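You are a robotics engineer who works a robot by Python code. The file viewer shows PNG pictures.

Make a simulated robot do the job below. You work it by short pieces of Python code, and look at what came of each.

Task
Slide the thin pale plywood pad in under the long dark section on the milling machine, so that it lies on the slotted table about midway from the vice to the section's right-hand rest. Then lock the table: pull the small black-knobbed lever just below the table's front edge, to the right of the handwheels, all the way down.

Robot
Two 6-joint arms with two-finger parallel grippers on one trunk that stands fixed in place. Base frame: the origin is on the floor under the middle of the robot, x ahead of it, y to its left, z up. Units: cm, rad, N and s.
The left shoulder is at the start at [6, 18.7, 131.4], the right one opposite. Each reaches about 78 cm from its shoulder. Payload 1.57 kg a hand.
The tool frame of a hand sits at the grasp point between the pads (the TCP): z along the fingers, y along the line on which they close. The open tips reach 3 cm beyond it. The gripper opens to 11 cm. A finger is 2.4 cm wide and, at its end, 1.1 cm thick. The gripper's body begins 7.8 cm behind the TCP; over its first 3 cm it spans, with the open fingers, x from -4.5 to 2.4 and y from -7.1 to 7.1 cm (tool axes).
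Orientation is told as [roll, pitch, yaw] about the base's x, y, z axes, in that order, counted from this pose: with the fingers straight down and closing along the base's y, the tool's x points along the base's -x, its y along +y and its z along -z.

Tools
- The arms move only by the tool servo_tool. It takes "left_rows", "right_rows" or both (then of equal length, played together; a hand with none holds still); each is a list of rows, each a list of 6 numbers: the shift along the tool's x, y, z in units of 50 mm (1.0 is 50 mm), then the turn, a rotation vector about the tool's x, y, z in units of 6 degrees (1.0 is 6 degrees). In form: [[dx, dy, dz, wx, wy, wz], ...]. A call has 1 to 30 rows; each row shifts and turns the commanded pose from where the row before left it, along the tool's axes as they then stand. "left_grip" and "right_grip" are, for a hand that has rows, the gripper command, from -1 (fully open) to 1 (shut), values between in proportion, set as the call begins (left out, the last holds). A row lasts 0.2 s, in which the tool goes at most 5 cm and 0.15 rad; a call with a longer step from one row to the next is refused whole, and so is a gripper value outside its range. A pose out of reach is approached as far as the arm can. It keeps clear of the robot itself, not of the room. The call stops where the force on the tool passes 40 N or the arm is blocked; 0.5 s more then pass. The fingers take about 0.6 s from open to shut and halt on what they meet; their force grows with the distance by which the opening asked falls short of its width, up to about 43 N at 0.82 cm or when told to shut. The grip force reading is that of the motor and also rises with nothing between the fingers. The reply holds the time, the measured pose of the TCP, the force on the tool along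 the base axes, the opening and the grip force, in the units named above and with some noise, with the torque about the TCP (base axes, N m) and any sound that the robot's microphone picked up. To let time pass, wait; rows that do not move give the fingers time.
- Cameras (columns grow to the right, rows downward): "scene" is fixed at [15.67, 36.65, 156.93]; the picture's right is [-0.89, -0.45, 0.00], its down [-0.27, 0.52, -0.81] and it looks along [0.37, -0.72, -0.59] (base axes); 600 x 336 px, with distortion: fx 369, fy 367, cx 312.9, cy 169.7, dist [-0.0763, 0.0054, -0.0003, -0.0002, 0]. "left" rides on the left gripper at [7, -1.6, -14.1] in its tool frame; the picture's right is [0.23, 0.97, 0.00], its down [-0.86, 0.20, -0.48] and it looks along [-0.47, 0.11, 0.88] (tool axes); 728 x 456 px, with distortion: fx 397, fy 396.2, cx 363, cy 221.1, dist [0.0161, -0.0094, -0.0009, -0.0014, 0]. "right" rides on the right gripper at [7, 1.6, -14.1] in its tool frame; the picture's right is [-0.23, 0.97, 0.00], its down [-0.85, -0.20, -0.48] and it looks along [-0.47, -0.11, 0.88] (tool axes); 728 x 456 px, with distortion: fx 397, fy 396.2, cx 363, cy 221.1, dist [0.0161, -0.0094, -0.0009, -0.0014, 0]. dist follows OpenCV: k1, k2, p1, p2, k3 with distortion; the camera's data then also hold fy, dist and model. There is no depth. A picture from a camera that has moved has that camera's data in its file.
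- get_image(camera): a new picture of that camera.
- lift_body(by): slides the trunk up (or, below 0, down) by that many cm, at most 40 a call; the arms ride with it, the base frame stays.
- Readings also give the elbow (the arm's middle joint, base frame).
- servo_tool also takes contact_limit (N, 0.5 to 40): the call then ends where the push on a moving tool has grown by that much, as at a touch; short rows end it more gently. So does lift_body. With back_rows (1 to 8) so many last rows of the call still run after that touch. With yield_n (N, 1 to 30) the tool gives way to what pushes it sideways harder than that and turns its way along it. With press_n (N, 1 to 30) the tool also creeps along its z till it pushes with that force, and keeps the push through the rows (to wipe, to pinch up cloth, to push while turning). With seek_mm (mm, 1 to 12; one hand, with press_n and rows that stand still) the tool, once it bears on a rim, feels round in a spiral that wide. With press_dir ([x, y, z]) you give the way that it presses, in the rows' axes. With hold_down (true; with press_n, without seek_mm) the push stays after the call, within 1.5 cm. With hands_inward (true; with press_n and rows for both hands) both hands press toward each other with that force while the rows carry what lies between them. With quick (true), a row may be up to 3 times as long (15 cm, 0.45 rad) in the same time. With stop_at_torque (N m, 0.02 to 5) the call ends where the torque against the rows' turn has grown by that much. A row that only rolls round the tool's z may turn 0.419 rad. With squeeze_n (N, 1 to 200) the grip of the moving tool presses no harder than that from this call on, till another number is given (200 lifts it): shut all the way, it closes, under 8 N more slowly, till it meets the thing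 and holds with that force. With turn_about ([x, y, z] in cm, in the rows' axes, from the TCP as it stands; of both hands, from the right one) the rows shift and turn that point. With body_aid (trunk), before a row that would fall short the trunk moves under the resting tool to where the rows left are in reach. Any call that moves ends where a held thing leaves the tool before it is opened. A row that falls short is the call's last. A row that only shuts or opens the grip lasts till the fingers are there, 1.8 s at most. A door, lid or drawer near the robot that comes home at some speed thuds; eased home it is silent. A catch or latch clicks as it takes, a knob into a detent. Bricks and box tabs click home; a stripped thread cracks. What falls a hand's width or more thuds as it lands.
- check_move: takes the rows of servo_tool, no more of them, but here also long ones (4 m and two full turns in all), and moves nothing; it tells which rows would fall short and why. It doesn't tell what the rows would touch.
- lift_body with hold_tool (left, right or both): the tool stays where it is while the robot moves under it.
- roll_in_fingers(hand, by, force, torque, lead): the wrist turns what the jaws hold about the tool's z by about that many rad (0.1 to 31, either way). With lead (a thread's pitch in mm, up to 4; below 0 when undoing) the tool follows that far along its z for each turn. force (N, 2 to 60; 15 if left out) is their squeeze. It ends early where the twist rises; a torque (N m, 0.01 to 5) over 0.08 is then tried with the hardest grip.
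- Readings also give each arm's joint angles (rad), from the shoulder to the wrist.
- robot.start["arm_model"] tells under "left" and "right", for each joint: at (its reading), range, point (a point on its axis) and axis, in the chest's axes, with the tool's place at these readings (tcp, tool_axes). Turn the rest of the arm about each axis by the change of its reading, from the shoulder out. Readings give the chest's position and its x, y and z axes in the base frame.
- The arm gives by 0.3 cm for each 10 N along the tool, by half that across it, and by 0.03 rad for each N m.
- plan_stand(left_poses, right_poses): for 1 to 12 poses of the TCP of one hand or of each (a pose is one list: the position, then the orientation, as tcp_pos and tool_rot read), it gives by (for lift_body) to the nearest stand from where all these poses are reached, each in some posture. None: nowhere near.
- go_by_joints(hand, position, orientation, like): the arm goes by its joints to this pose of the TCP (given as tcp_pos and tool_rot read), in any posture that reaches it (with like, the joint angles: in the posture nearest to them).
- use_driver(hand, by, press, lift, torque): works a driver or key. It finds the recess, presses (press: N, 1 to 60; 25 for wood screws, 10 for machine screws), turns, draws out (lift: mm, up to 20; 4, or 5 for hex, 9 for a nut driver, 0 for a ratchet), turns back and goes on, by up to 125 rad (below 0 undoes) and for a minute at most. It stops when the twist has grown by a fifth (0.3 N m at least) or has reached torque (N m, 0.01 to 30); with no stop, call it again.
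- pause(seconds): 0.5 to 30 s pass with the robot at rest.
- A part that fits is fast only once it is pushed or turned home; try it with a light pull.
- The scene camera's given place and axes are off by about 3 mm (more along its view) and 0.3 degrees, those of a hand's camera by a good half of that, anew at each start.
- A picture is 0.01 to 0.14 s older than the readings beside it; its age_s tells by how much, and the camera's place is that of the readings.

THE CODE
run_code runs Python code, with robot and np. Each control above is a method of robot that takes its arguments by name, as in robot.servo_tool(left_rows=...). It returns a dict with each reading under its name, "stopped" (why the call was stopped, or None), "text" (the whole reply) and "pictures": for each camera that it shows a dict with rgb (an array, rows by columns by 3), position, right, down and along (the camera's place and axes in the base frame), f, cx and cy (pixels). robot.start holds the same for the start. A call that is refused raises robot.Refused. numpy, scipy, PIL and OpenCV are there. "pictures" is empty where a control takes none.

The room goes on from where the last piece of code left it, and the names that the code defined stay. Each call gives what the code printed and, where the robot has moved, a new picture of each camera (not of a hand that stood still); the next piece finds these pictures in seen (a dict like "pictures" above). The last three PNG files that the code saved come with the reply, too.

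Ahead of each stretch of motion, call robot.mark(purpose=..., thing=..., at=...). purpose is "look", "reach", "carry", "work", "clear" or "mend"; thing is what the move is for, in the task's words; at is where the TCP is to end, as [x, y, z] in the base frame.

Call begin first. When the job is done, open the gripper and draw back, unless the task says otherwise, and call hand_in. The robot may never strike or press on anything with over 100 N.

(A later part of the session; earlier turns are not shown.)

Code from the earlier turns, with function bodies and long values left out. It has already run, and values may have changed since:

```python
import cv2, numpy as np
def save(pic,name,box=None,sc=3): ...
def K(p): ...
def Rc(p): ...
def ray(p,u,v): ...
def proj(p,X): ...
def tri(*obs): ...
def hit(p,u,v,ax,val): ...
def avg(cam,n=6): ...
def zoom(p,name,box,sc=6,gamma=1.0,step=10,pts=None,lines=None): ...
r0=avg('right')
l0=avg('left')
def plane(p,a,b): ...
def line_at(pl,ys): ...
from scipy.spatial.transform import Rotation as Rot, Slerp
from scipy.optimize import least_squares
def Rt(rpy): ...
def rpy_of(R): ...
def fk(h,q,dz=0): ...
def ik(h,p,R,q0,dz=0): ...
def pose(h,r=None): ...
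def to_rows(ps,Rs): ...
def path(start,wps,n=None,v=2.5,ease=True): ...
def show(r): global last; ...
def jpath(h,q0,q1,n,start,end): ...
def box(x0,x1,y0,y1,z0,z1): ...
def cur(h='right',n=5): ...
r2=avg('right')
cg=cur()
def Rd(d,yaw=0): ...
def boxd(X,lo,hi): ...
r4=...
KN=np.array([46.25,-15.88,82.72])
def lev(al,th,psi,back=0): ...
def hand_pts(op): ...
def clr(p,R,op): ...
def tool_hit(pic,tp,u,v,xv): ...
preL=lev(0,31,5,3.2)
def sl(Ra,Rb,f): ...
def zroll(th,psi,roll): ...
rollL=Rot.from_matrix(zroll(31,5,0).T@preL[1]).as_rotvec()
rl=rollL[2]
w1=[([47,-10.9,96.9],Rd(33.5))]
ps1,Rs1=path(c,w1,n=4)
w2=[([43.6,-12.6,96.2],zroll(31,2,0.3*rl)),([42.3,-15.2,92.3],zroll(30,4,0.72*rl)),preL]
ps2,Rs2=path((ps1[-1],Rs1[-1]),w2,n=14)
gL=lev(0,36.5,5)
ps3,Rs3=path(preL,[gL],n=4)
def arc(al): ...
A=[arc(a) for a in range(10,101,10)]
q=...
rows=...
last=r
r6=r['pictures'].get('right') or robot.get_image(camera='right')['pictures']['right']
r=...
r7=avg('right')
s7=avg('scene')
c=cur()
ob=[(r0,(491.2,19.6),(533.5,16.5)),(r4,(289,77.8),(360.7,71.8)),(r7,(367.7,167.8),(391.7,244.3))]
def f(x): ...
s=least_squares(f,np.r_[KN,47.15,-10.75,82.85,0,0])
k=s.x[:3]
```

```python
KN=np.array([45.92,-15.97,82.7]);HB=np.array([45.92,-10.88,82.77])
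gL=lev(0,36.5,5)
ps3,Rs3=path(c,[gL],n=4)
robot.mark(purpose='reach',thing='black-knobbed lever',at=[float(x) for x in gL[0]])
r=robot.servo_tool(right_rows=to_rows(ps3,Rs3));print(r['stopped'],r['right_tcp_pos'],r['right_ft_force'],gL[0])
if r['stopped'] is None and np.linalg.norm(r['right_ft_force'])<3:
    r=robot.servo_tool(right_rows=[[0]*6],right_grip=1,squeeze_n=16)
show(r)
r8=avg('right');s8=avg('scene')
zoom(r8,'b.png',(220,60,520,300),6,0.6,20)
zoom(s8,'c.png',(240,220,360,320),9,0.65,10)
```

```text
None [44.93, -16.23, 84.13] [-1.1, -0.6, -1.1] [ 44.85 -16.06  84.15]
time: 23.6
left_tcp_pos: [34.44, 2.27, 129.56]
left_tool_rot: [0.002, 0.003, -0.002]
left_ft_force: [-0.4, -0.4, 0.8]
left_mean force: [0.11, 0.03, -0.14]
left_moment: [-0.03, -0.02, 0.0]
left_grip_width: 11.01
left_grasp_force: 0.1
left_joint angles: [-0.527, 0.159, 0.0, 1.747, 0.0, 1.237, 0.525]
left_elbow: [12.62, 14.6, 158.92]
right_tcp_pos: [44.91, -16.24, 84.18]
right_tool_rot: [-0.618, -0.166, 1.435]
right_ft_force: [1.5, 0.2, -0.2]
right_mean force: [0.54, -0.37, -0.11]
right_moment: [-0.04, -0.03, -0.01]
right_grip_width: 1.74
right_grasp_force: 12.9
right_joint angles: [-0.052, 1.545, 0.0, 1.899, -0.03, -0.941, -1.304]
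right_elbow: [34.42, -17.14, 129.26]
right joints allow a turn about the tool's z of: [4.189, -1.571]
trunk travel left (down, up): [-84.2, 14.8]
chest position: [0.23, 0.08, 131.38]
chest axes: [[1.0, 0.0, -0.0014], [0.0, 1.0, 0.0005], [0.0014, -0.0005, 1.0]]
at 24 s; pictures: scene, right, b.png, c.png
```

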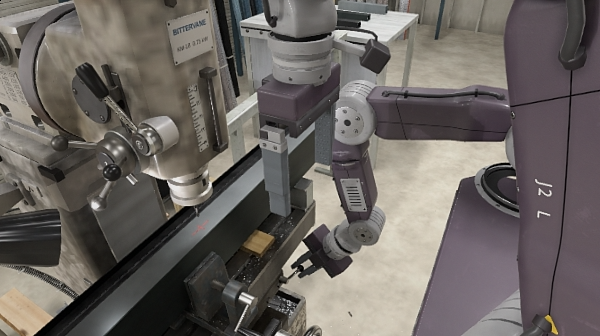

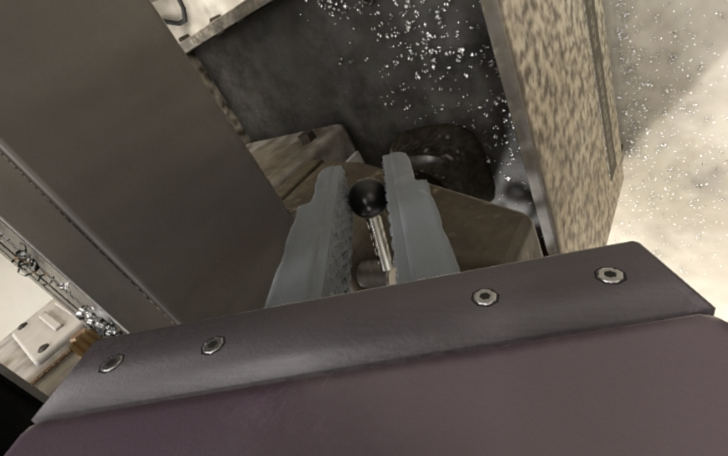

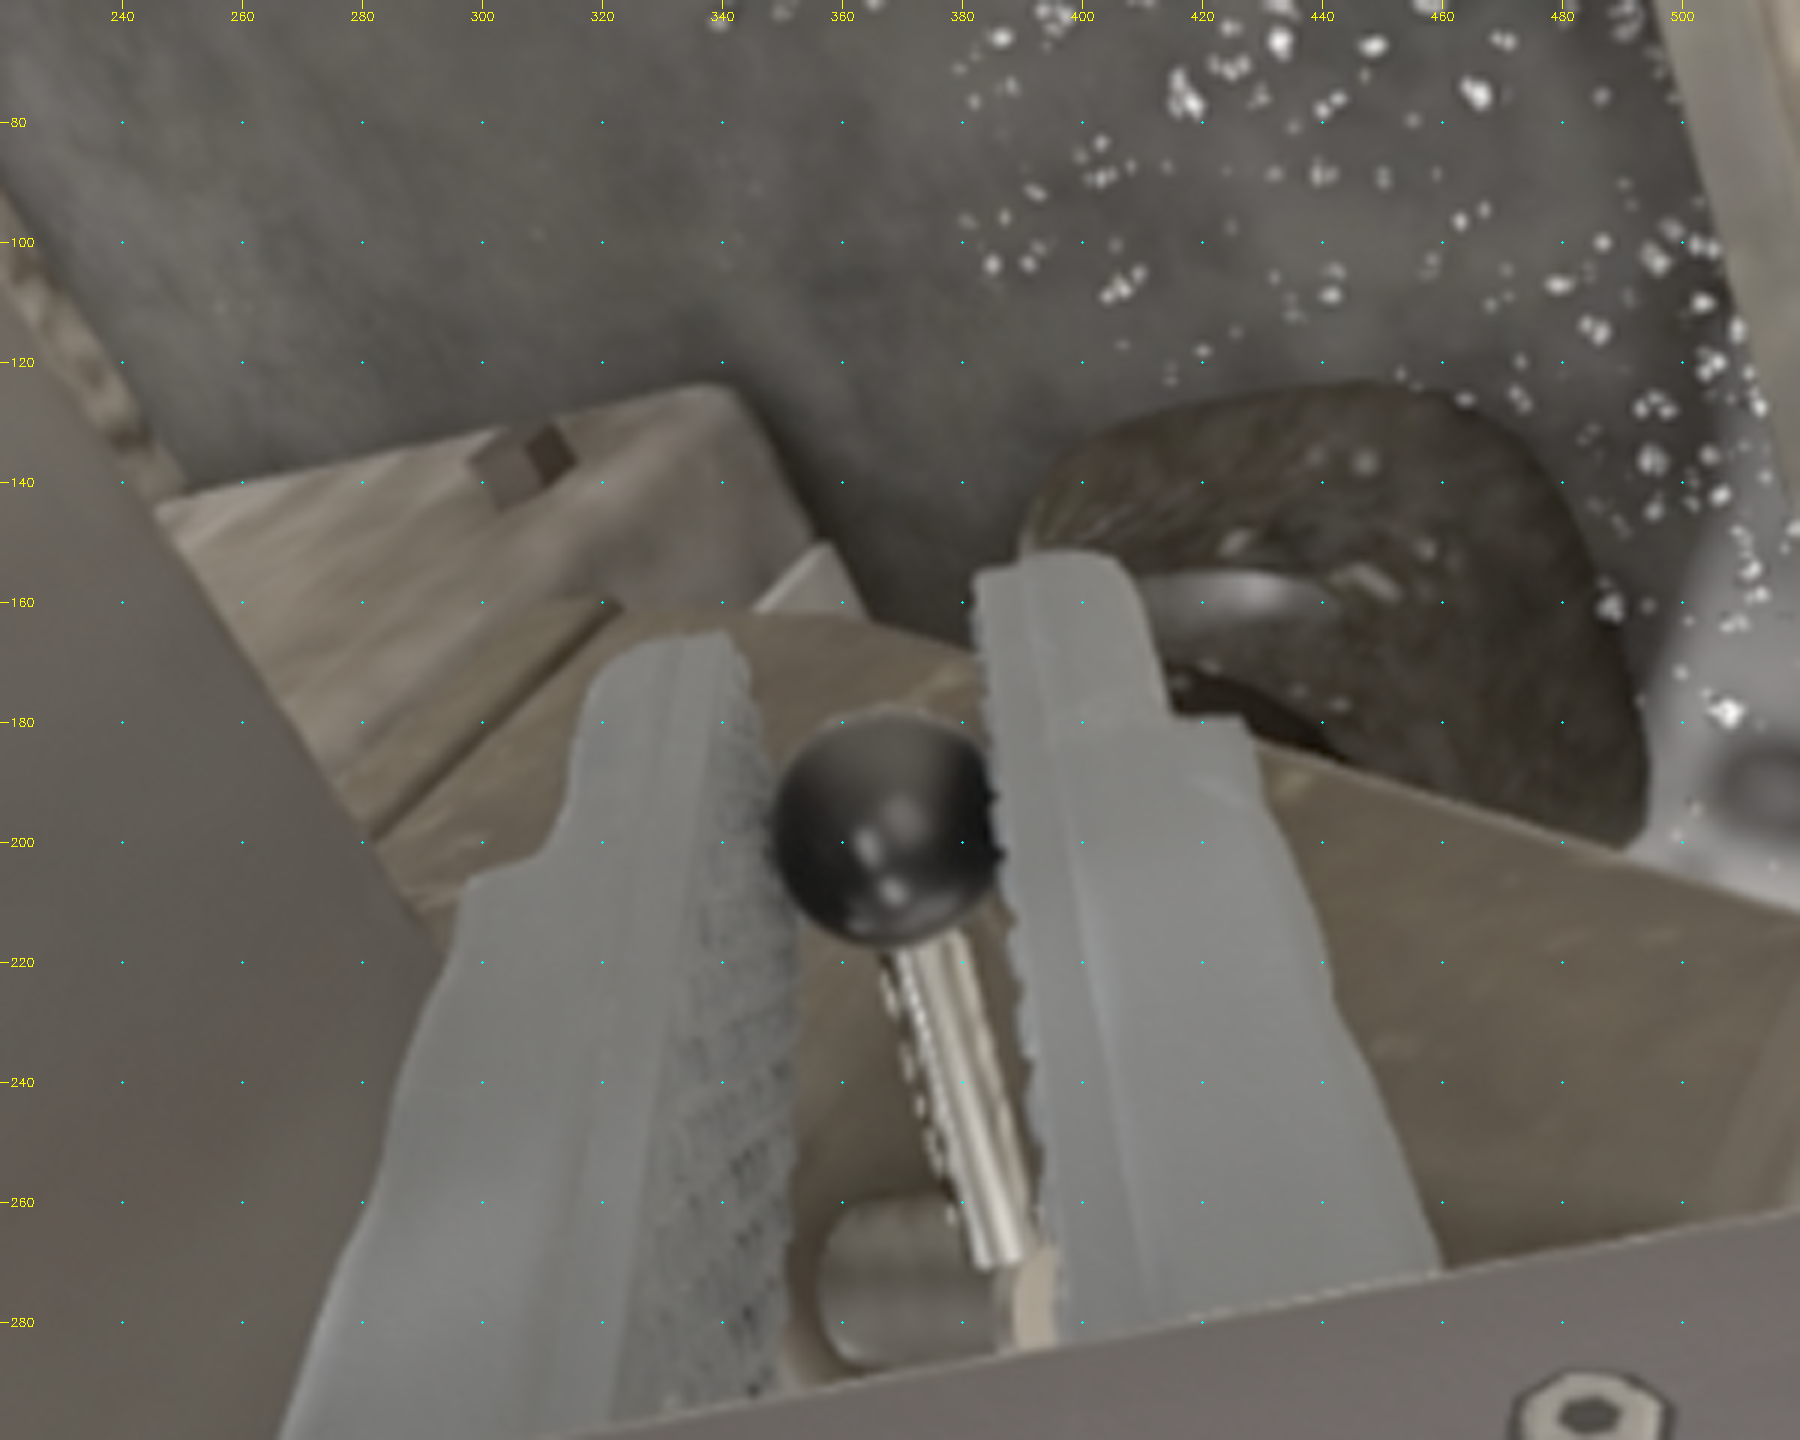

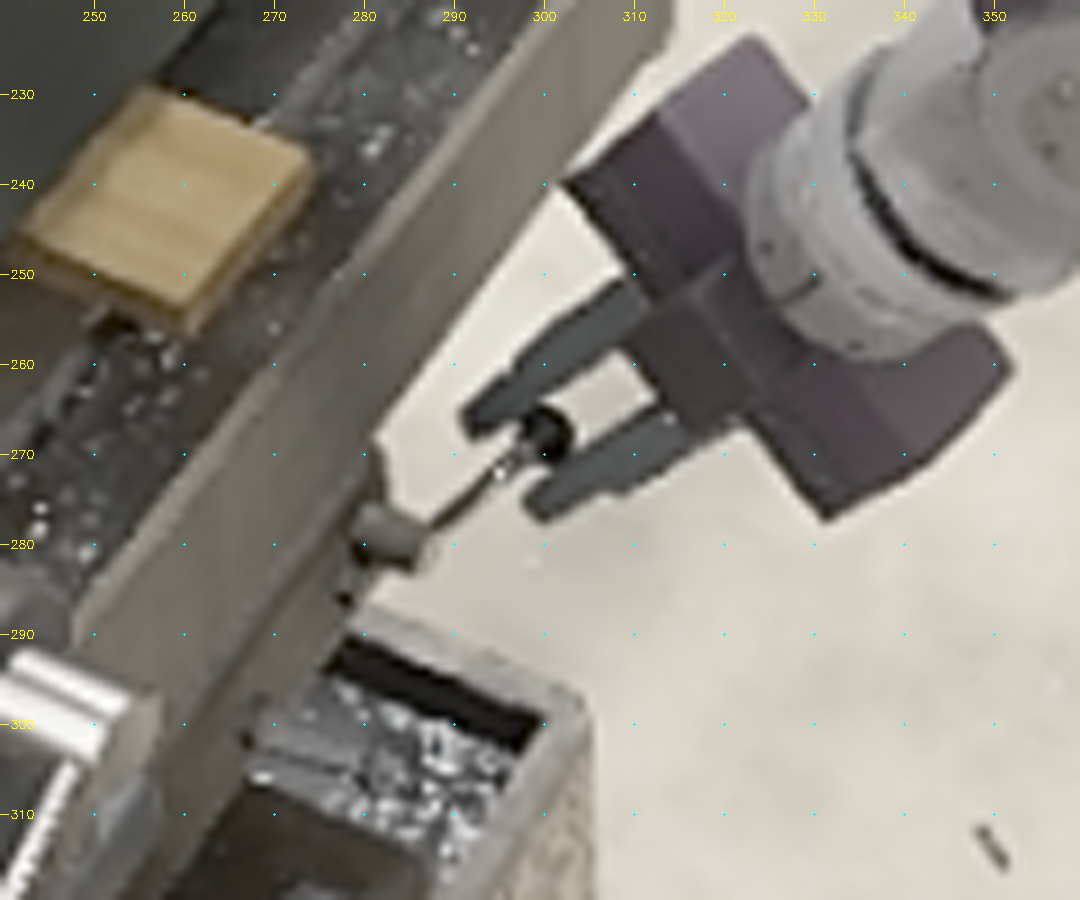

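```python
A=[arc(a) for a in np.r_[0,3,np.arange(8,84,5),87,90]]
robot.mark(purpose='work',thing='black-knobbed lever',at=[float(x) for x in A[-1][0]])
show(robot.servo_tool(right_rows=to_rows([a for a,b in A],[b for a,b in A]),contact_limit=12))
def ang(k): return np.degrees(np.arctan2(HB[2]-k[2],HB[1]-k[1])),np.hypot(HB[2]-k[2],HB[1]-k[1])
c=cur();k=c[0]+1.8*c[1][:,2];print(k,ang(k))
r9=avg('right');s9=avg('scene')
zoom(r9,'b.png',(220,60,520,300),6,0.6,20)
zoom(s9,'c.png',(240,230,360,330),9,0.65,10)
```

```text
time: 27.4
left_tcp_pos: [34.45, 2.31, 129.56]
left_tool_rot: [0.0, 0.003, -0.001]
left_ft_force: [-0.1, -0.6, -0.4]
left_moment: [-0.02, -0.04, 0.02]
left_grip_width: 11.01
left_grasp_force: 0.1
left_joint angles: [-0.525, 0.159, 0.0, 1.747, 0.0, 1.237, 0.525]
left_elbow: [12.62, 14.6, 158.92]
right_tcp_pos: [45.15, -13.19, 79.42]
right_tool_rot: [-0.123, -0.636, 0.672]
right_ft_force: [1.1, -4.9, 1.0]
right_moment: [0.0, 0.01, -0.14]
right_grip_width: 1.74
right_grasp_force: 13.2
right_joint angles: [0.037, 1.707, 0.0, 1.641, -0.407, -0.833, -0.298]
right_elbow: [33.78, -19.78, 124.56]
right joints allow a turn about the tool's z of: [3.316, -2.618]
trunk travel left (down, up): [-84.2, 14.8]
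chest position: [0.23, 0.1, 131.38]
chest axes: [[1.0, 0.0002, -0.0014], [-0.0002, 1.0, 0.0004], [0.0014, -0.0004, 1.0]]
stopped in row 17 (right hand): the force on the tool changed by as much as was asked; the commanded pose now lies on the row's line, as far along as the tool got
[ 46.07 -12.64  78.05] (np.float64(69.53578514756217), np.float64(5.036624167708396))
at 27 s; pictures: scene, right, b.png, c.png
```

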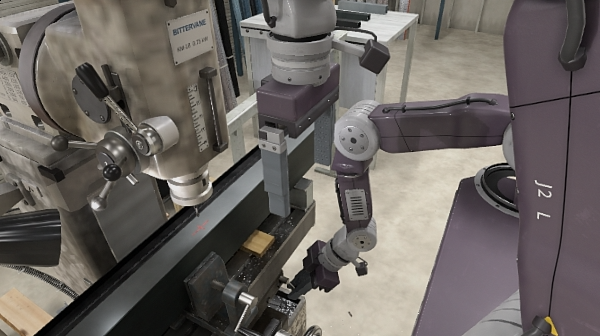

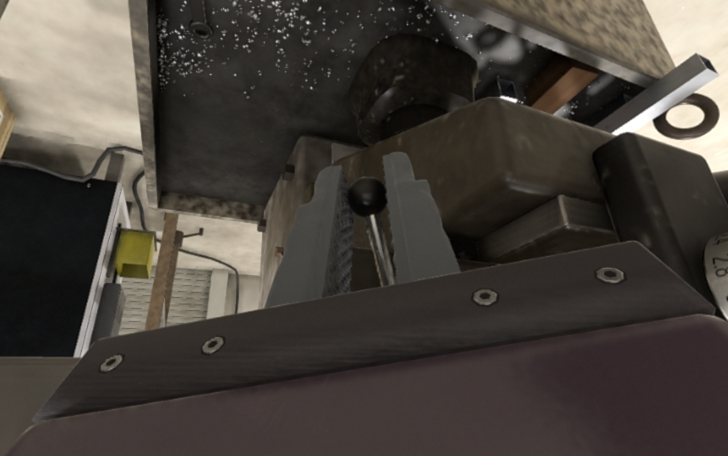

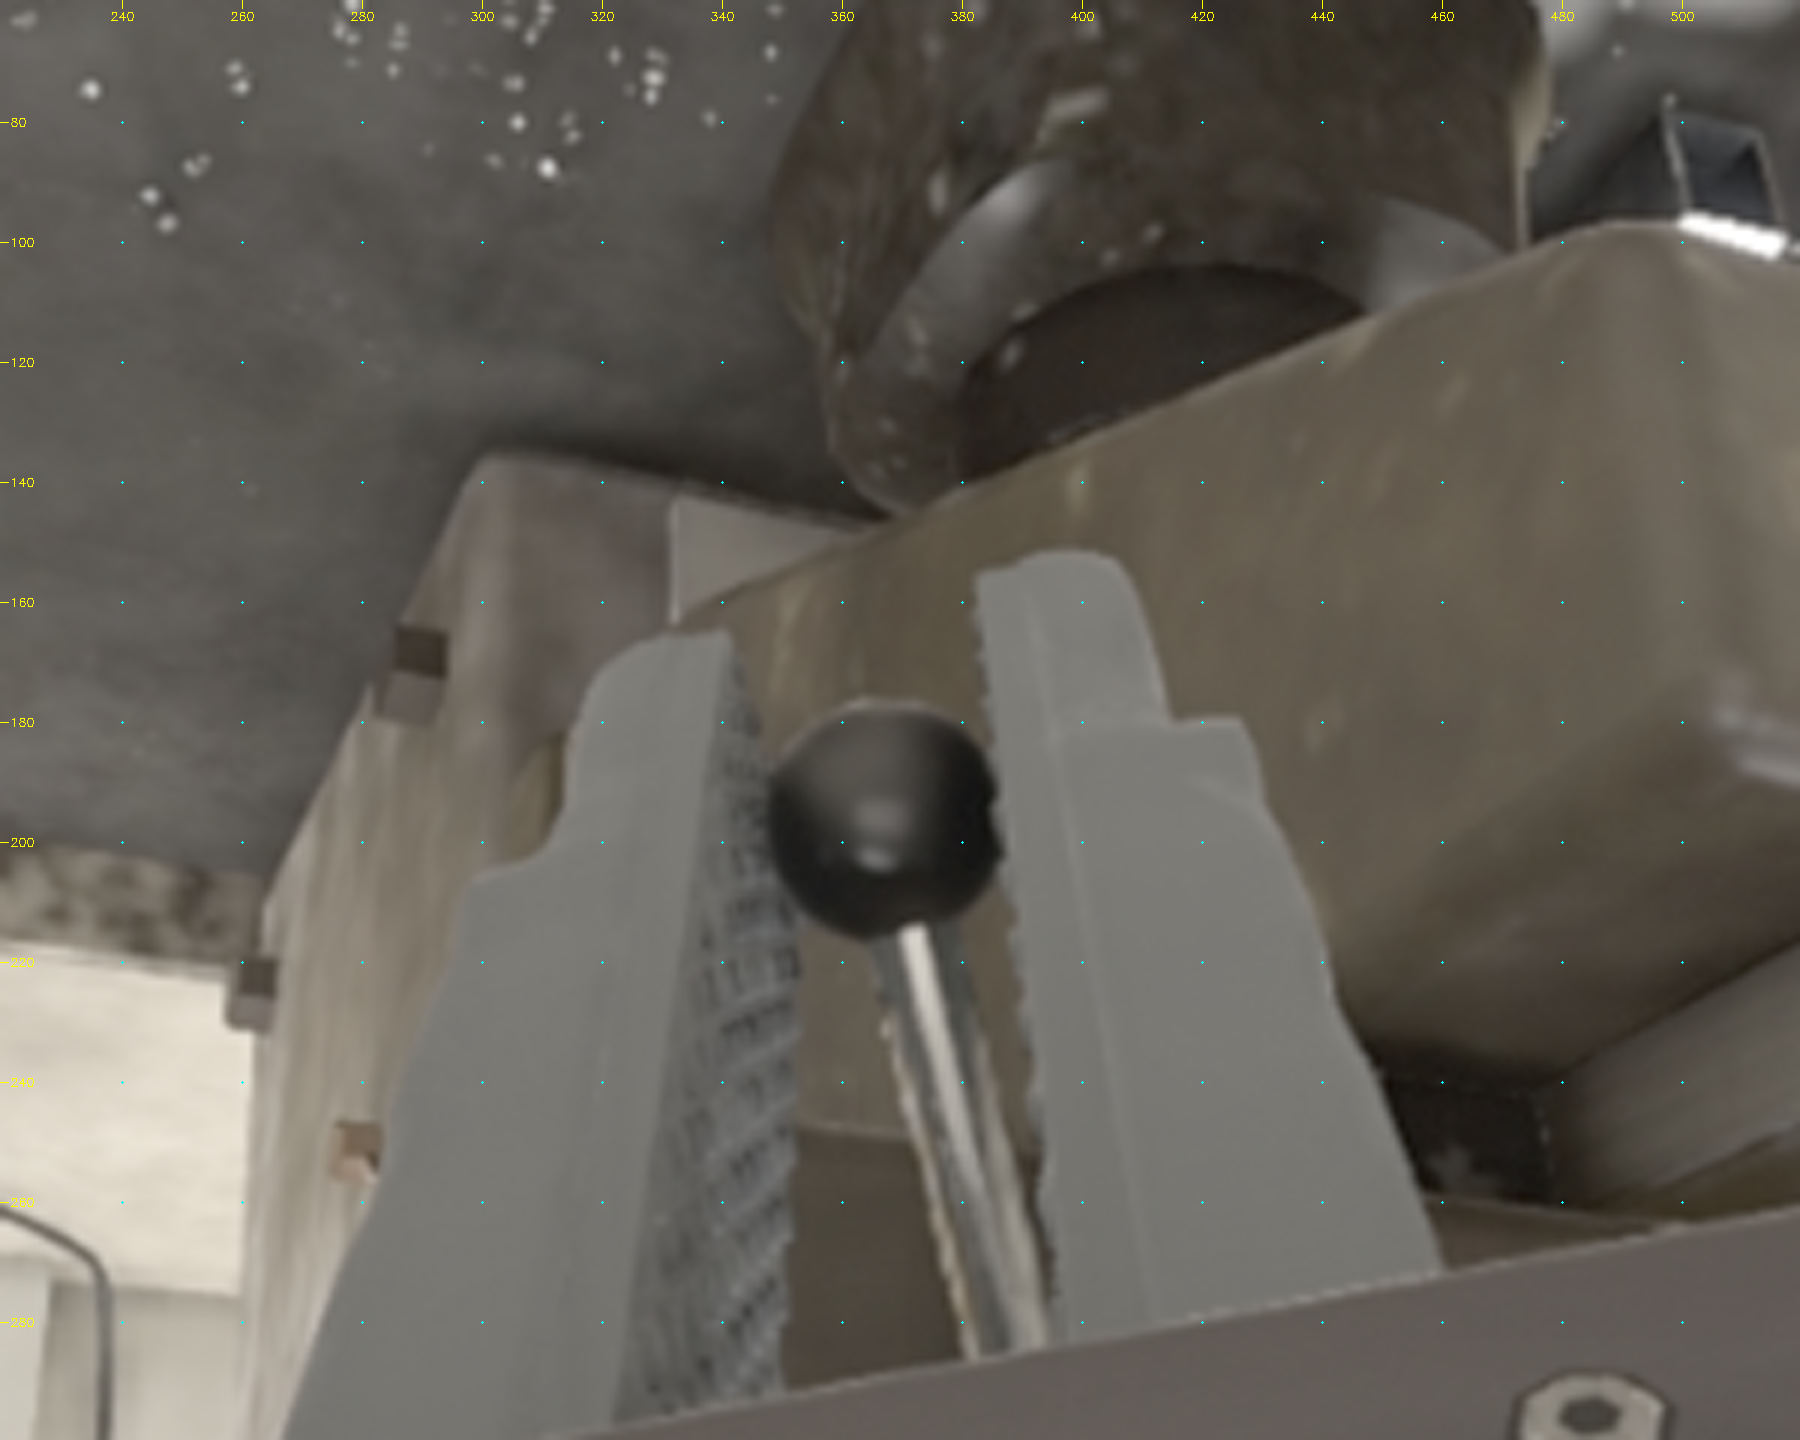

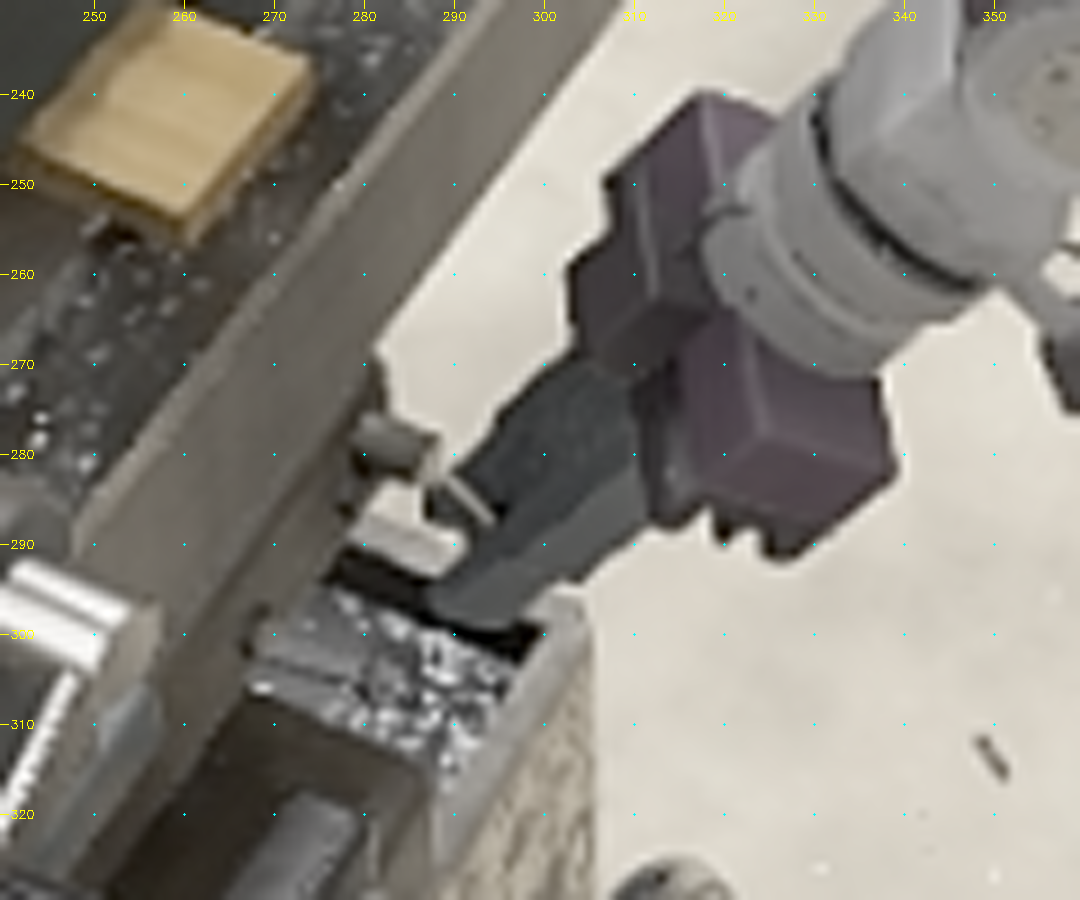

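```python
A=[arc(a) for a in np.arange(70,78.1,1.3333)]
robot.mark(purpose='work',thing='black-knobbed lever',at=[float(x) for x in A[-1][0]])
show(robot.servo_tool(right_rows=to_rows([a for a,b in A],[b for a,b in A]),contact_limit=14))
c=cur();k=c[0]+1.8*c[1][:,2];print(k,ang(k))
r10=avg('right');s10=avg('scene')
zoom(r10,'b.png',(220,60,520,300),6,0.6,20)
zoom(s10,'c.png',(240,230,360,330),9,0.65,10)
```

```text
time: 29.1
left_tcp_pos: [34.38, 2.25, 129.67]
left_tool_rot: [0.002, 0.003, -0.001]
left_ft_force: [-0.4, -0.8, 0.0]
left_moment: [0.03, -0.01, 0.0]
left_grip_width: 11.01
left_grasp_force: 0.0
left_joint angles: [-0.525, 0.161, 0.0, 1.745, 0.0, 1.237, 0.525]
left_elbow: [12.62, 14.6, 158.92]
right_tcp_pos: [45.21, -12.99, 79.47]
right_tool_rot: [-0.042, -0.645, 0.567]
right_ft_force: [0.1, -4.0, 3.2]
right_moment: [0.0, -0.1, 0.01]
right_grip_width: 1.74
right_grasp_force: 13.0
right_joint angles: [0.047, 1.707, 0.0, 1.632, -0.438, -0.822, -0.197]
right_elbow: [33.6, -19.88, 124.1]
right joints allow a turn about the tool's z of: [3.142, -2.793]
trunk travel left (down, up): [-84.2, 14.8]
chest position: [0.09, -0.13, 131.33]
chest axes: [[1.0, 0.0003, -0.0009], [-0.0003, 1.0, 0.0012], [0.0009, -0.0012, 1.0]]
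stopped in row 6 (right hand): the force on the tool changed by as much as was asked; the commanded pose now lies on the row's line, as far along as the tool got
[ 46.04 -12.38  78.11] (np.float64(72.17492003390473), np.float64(4.897511371579394))
at 29 s; pictures: scene, right, b.png, c.png
```

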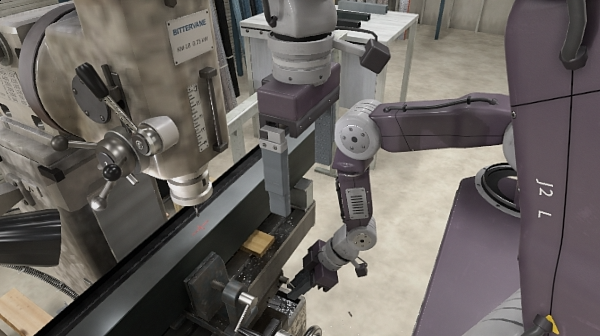

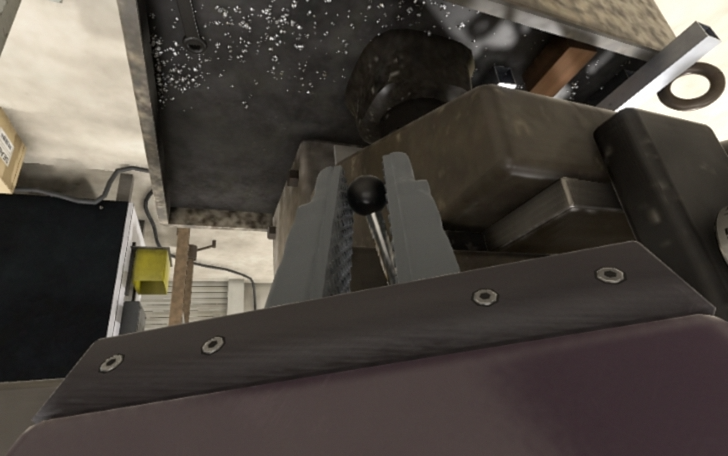

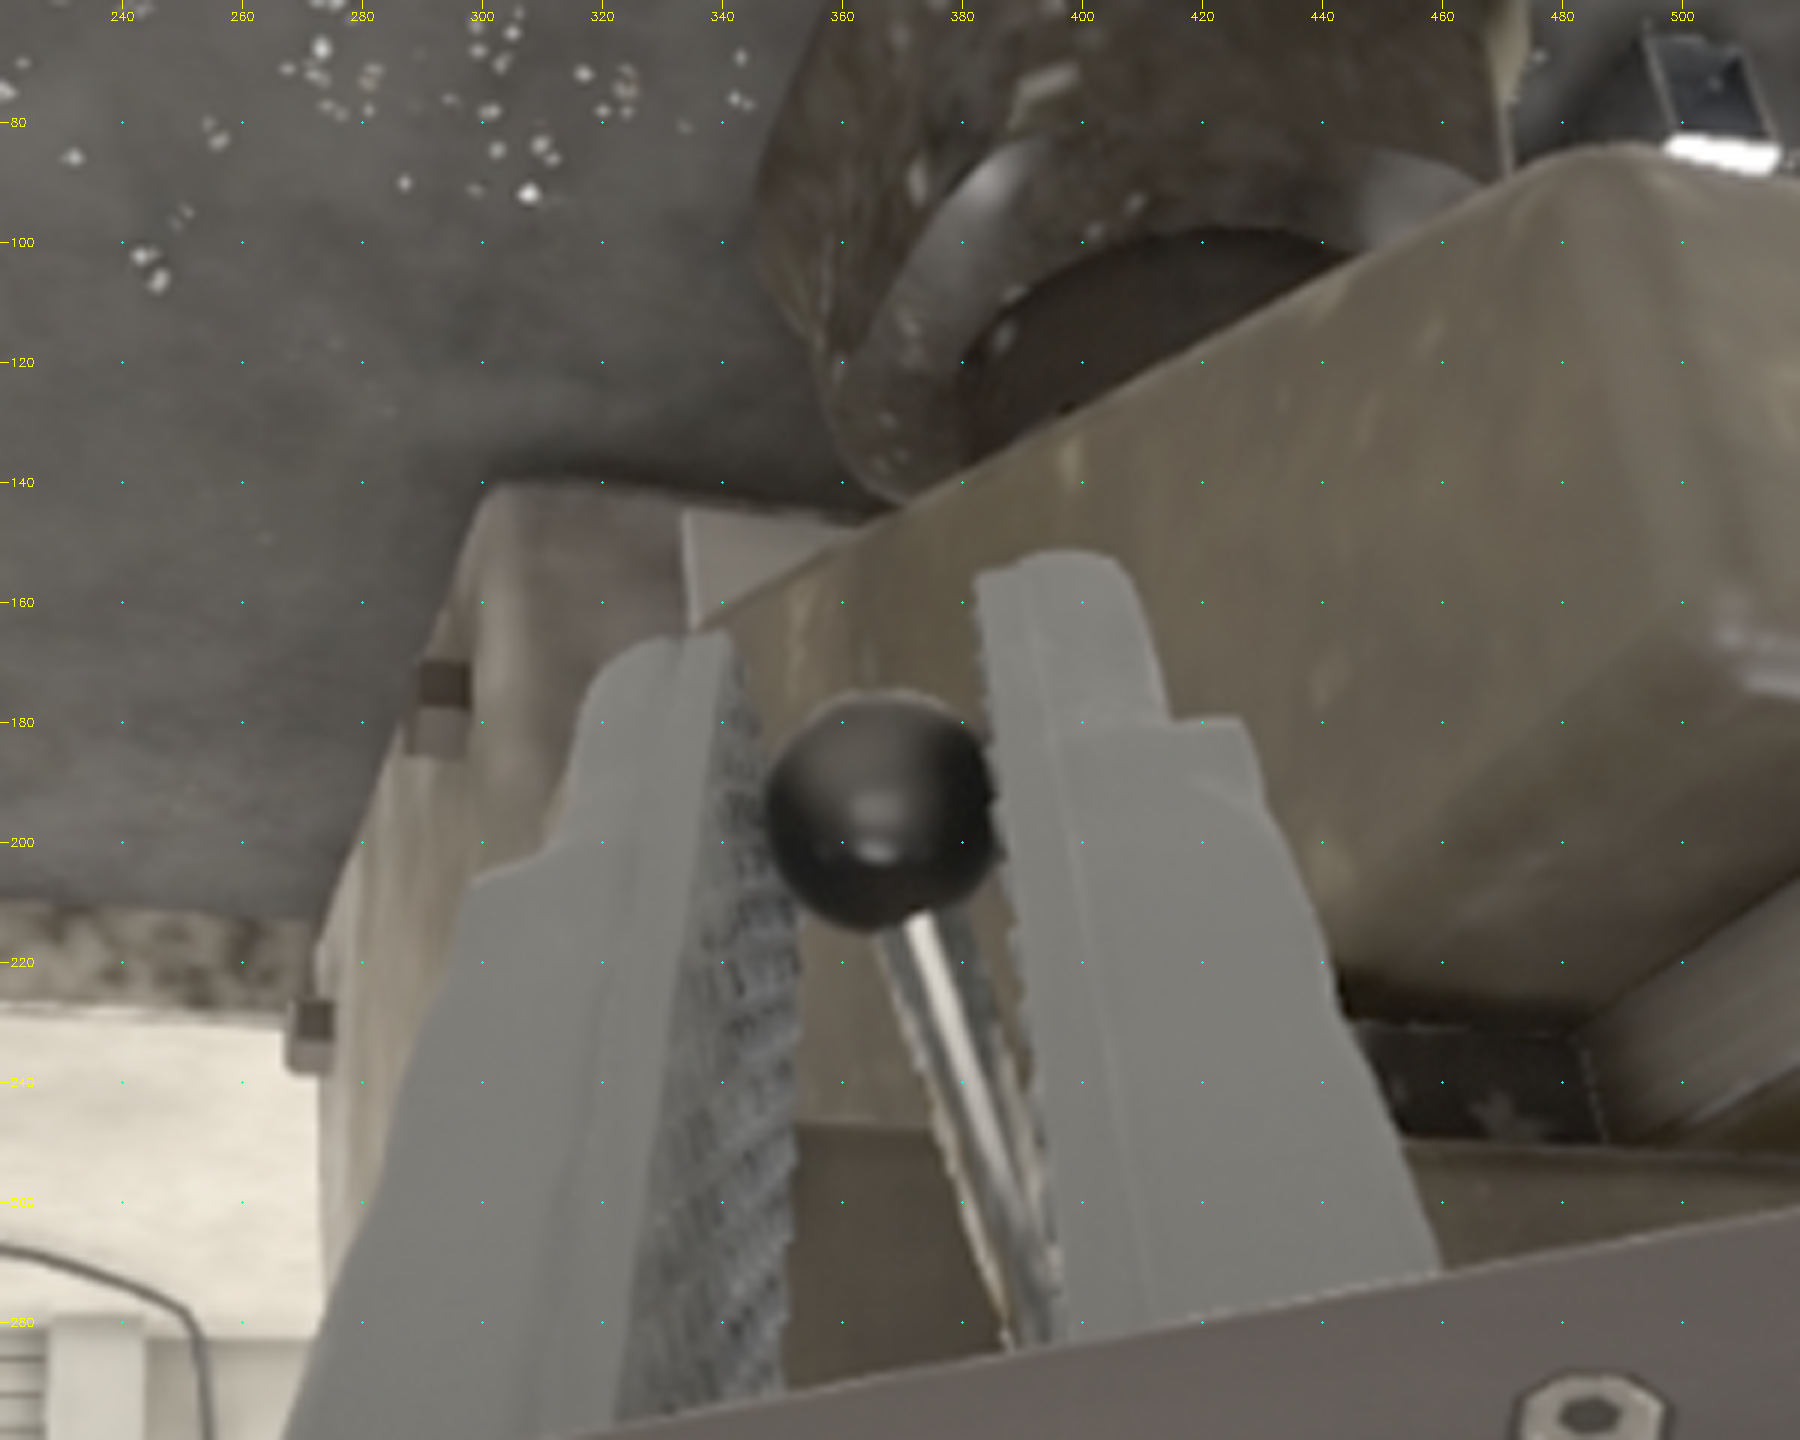

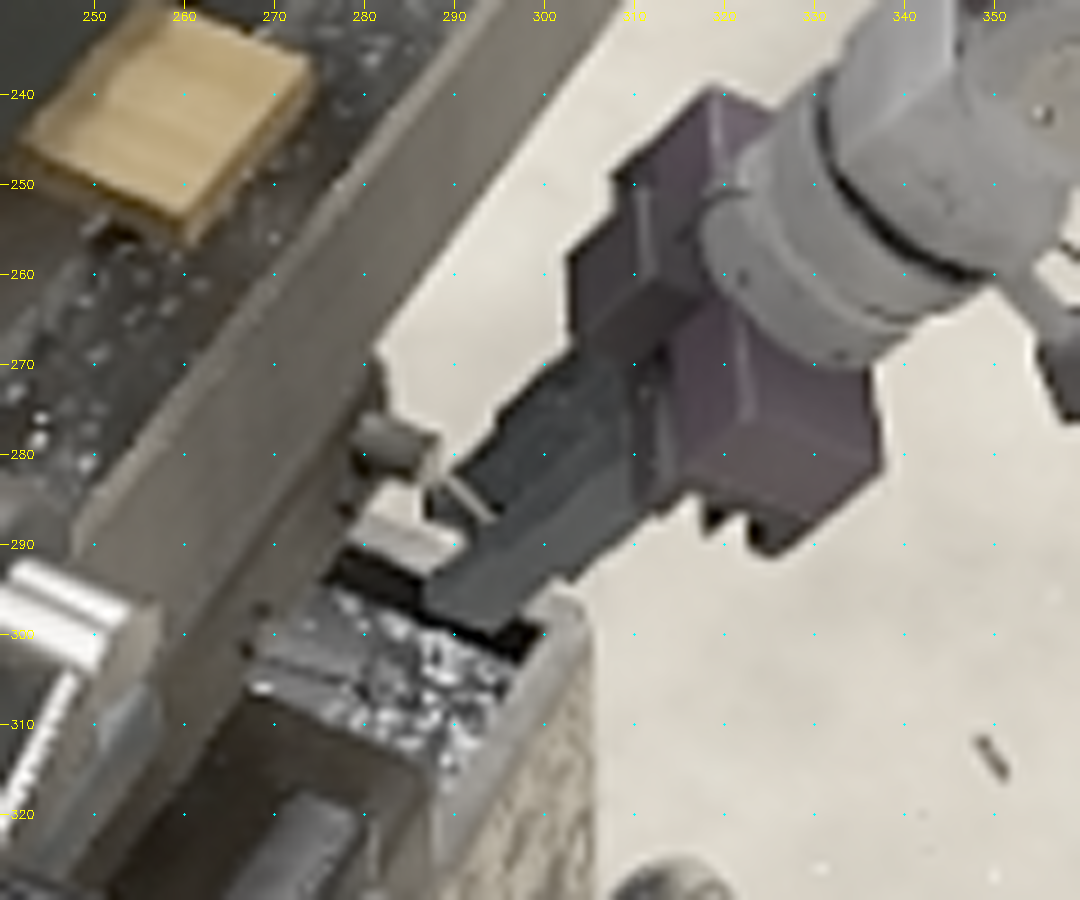

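```python
c=cur()
b1=(c[0]-4.5*c[1][:,2],c[1])
b2=(np.array([37,-21,93.]),zroll(25,15,-0.2))
pa,Ra=path(c,[b1],n=3);pb,Rb=path(b1,[b2],n=7)
for a,b in zip(pa,Ra): print(a,clr(a,b,3.8))
for a,b in zip(pb,Rb): print(a,clr(a,b,11))
t=robot.check_move(right_rows=to_rows(pa,Ra)+to_rows(pb,Rb))['text'];print(t)
if 'every row' in t:
    robot.mark(purpose='clear',thing='black-knobbed lever',at=[37,-21,93])
    r=robot.servo_tool(right_rows=[[0]*6]*2+to_rows(pa,Ra),right_grip=0.31) if False else robot.servo_tool(right_rows=[[0]*6],right_grip=0.31)
    print(r['stopped'],r['right_grip_width'],r['right_ft_force'])
    r=robot.servo_tool(right_rows=to_rows(pa,Ra));print(r['stopped'],r['right_ft_force'])
    r11=r['pictures'].get('right')
    if r['stopped'] is None: r=robot.servo_tool(right_rows=to_rows(pb,Rb),right_grip=-1)
    show(r)
    r12=avg('right');s12=avg('scene');l12=avg('left')
    ks=[HB+Rot.from_rotvec([np.radians(a),0,0]).apply(KN-HB) for a in (0,60,70,80,90)]
    zoom(r12,'a.png',(200,0,728,340),3.5,0.6,20,pts=ks)
    zoom(s12,'b.png',(200,190,360,330),8,0.65,10,pts=ks)
    zoom(l12,'c.png',(30,70,440,290),4,0.65,20)
```

```text
[ 45.08 -12.9   79.54] {'table': 2.1, 'saddle': 1.9, 'knee': 4.1, 'sec': 10.5}
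[ 44.41 -13.26  80.57] {'table': 2.7, 'saddle': 1.9, 'knee': 4.5, 'sec': 10.6}
[ 43.38 -13.82  82.11] {'table': 3.8, 'saddle': 2.7, 'knee': 5.1, 'sec': 10.5}
[ 42.7  -14.19  83.14] {'table': 4.0, 'saddle': 3.5, 'knee': 5.5, 'sec': 10.6}
[ 42.7  -14.19  83.14] {'table': 2.3, 'saddle': 5.1, 'knee': 3.7, 'sec': 10.6}
[ 42.21 -14.77  83.99] {'table': 2.4, 'saddle': 5.9, 'knee': 4.3, 'sec': 10.4}
[ 41.4  -15.75  85.39] {'table': 2.6, 'saddle': 7.2, 'knee': 5.3, 'sec': 10.2}
[ 40.39 -16.95  87.14] {'table': 3.5, 'saddle': 8.9, 'knee': 6.4, 'sec': 10.4}
[ 39.31 -18.24  89.  ] {'table': 4.7, 'saddle': 10.1, 'knee': 7.7, 'sec': 10.9}
[ 38.31 -19.44  90.74] {'table': 5.9, 'saddle': 11.4, 'knee': 8.8, 'sec': 11.7}
[ 37.49 -20.41  92.15] {'table': 6.8, 'saddle': 12.7, 'knee': 9.8, 'sec': 12.4}
[ 37. -21.  93.] {'table': 7.4, 'saddle': 13.5, 'knee': 10.5, 'sec': 12.8}
every row is in reach
None 3.78 [0.2, 0.9, 0.3]
None [-0.1, -0.4, -0.4]
time: 33.5
left_tcp_pos: [34.37, 2.28, 129.59]
left_tool_rot: [0.002, 0.003, -0.001]
left_ft_force: [0.3, -1.0, 0.2]
left_moment: [0.0, 0.0, 0.01]
left_grip_width: 11.01
left_grasp_force: 0.2
left_joint angles: [-0.525, 0.161, 0.0, 1.745, 0.0, 1.237, 0.525]
left_elbow: [12.62, 14.6, 158.92]
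right_tcp_pos: [36.98, -21.17, 92.73]
right_tool_rot: [-0.078, -0.429, 0.476]
right_ft_force: [-0.2, 0.5, -0.2]
right_moment: [0.04, 0.01, -0.01]
right_grip_width: 10.97
right_grasp_force: 0.1
right_joint angles: [0.25, 1.171, 0.0, 2.337, -0.316, -0.773, -0.436]
right_elbow: [32.73, -25.8, 139.53]
right joints allow a turn about the tool's z of: [3.316, -2.443]
trunk travel left (down, up): [-84.2, 14.8]
chest position: [0.14, -0.12, 131.31]
chest axes: [[1.0, 0.0, -0.001], [0.0, 1.0, 0.0006], [0.001, -0.0006, 1.0]]
at 33 s; pictures: scene, right, a.png, b.png, c.png
```

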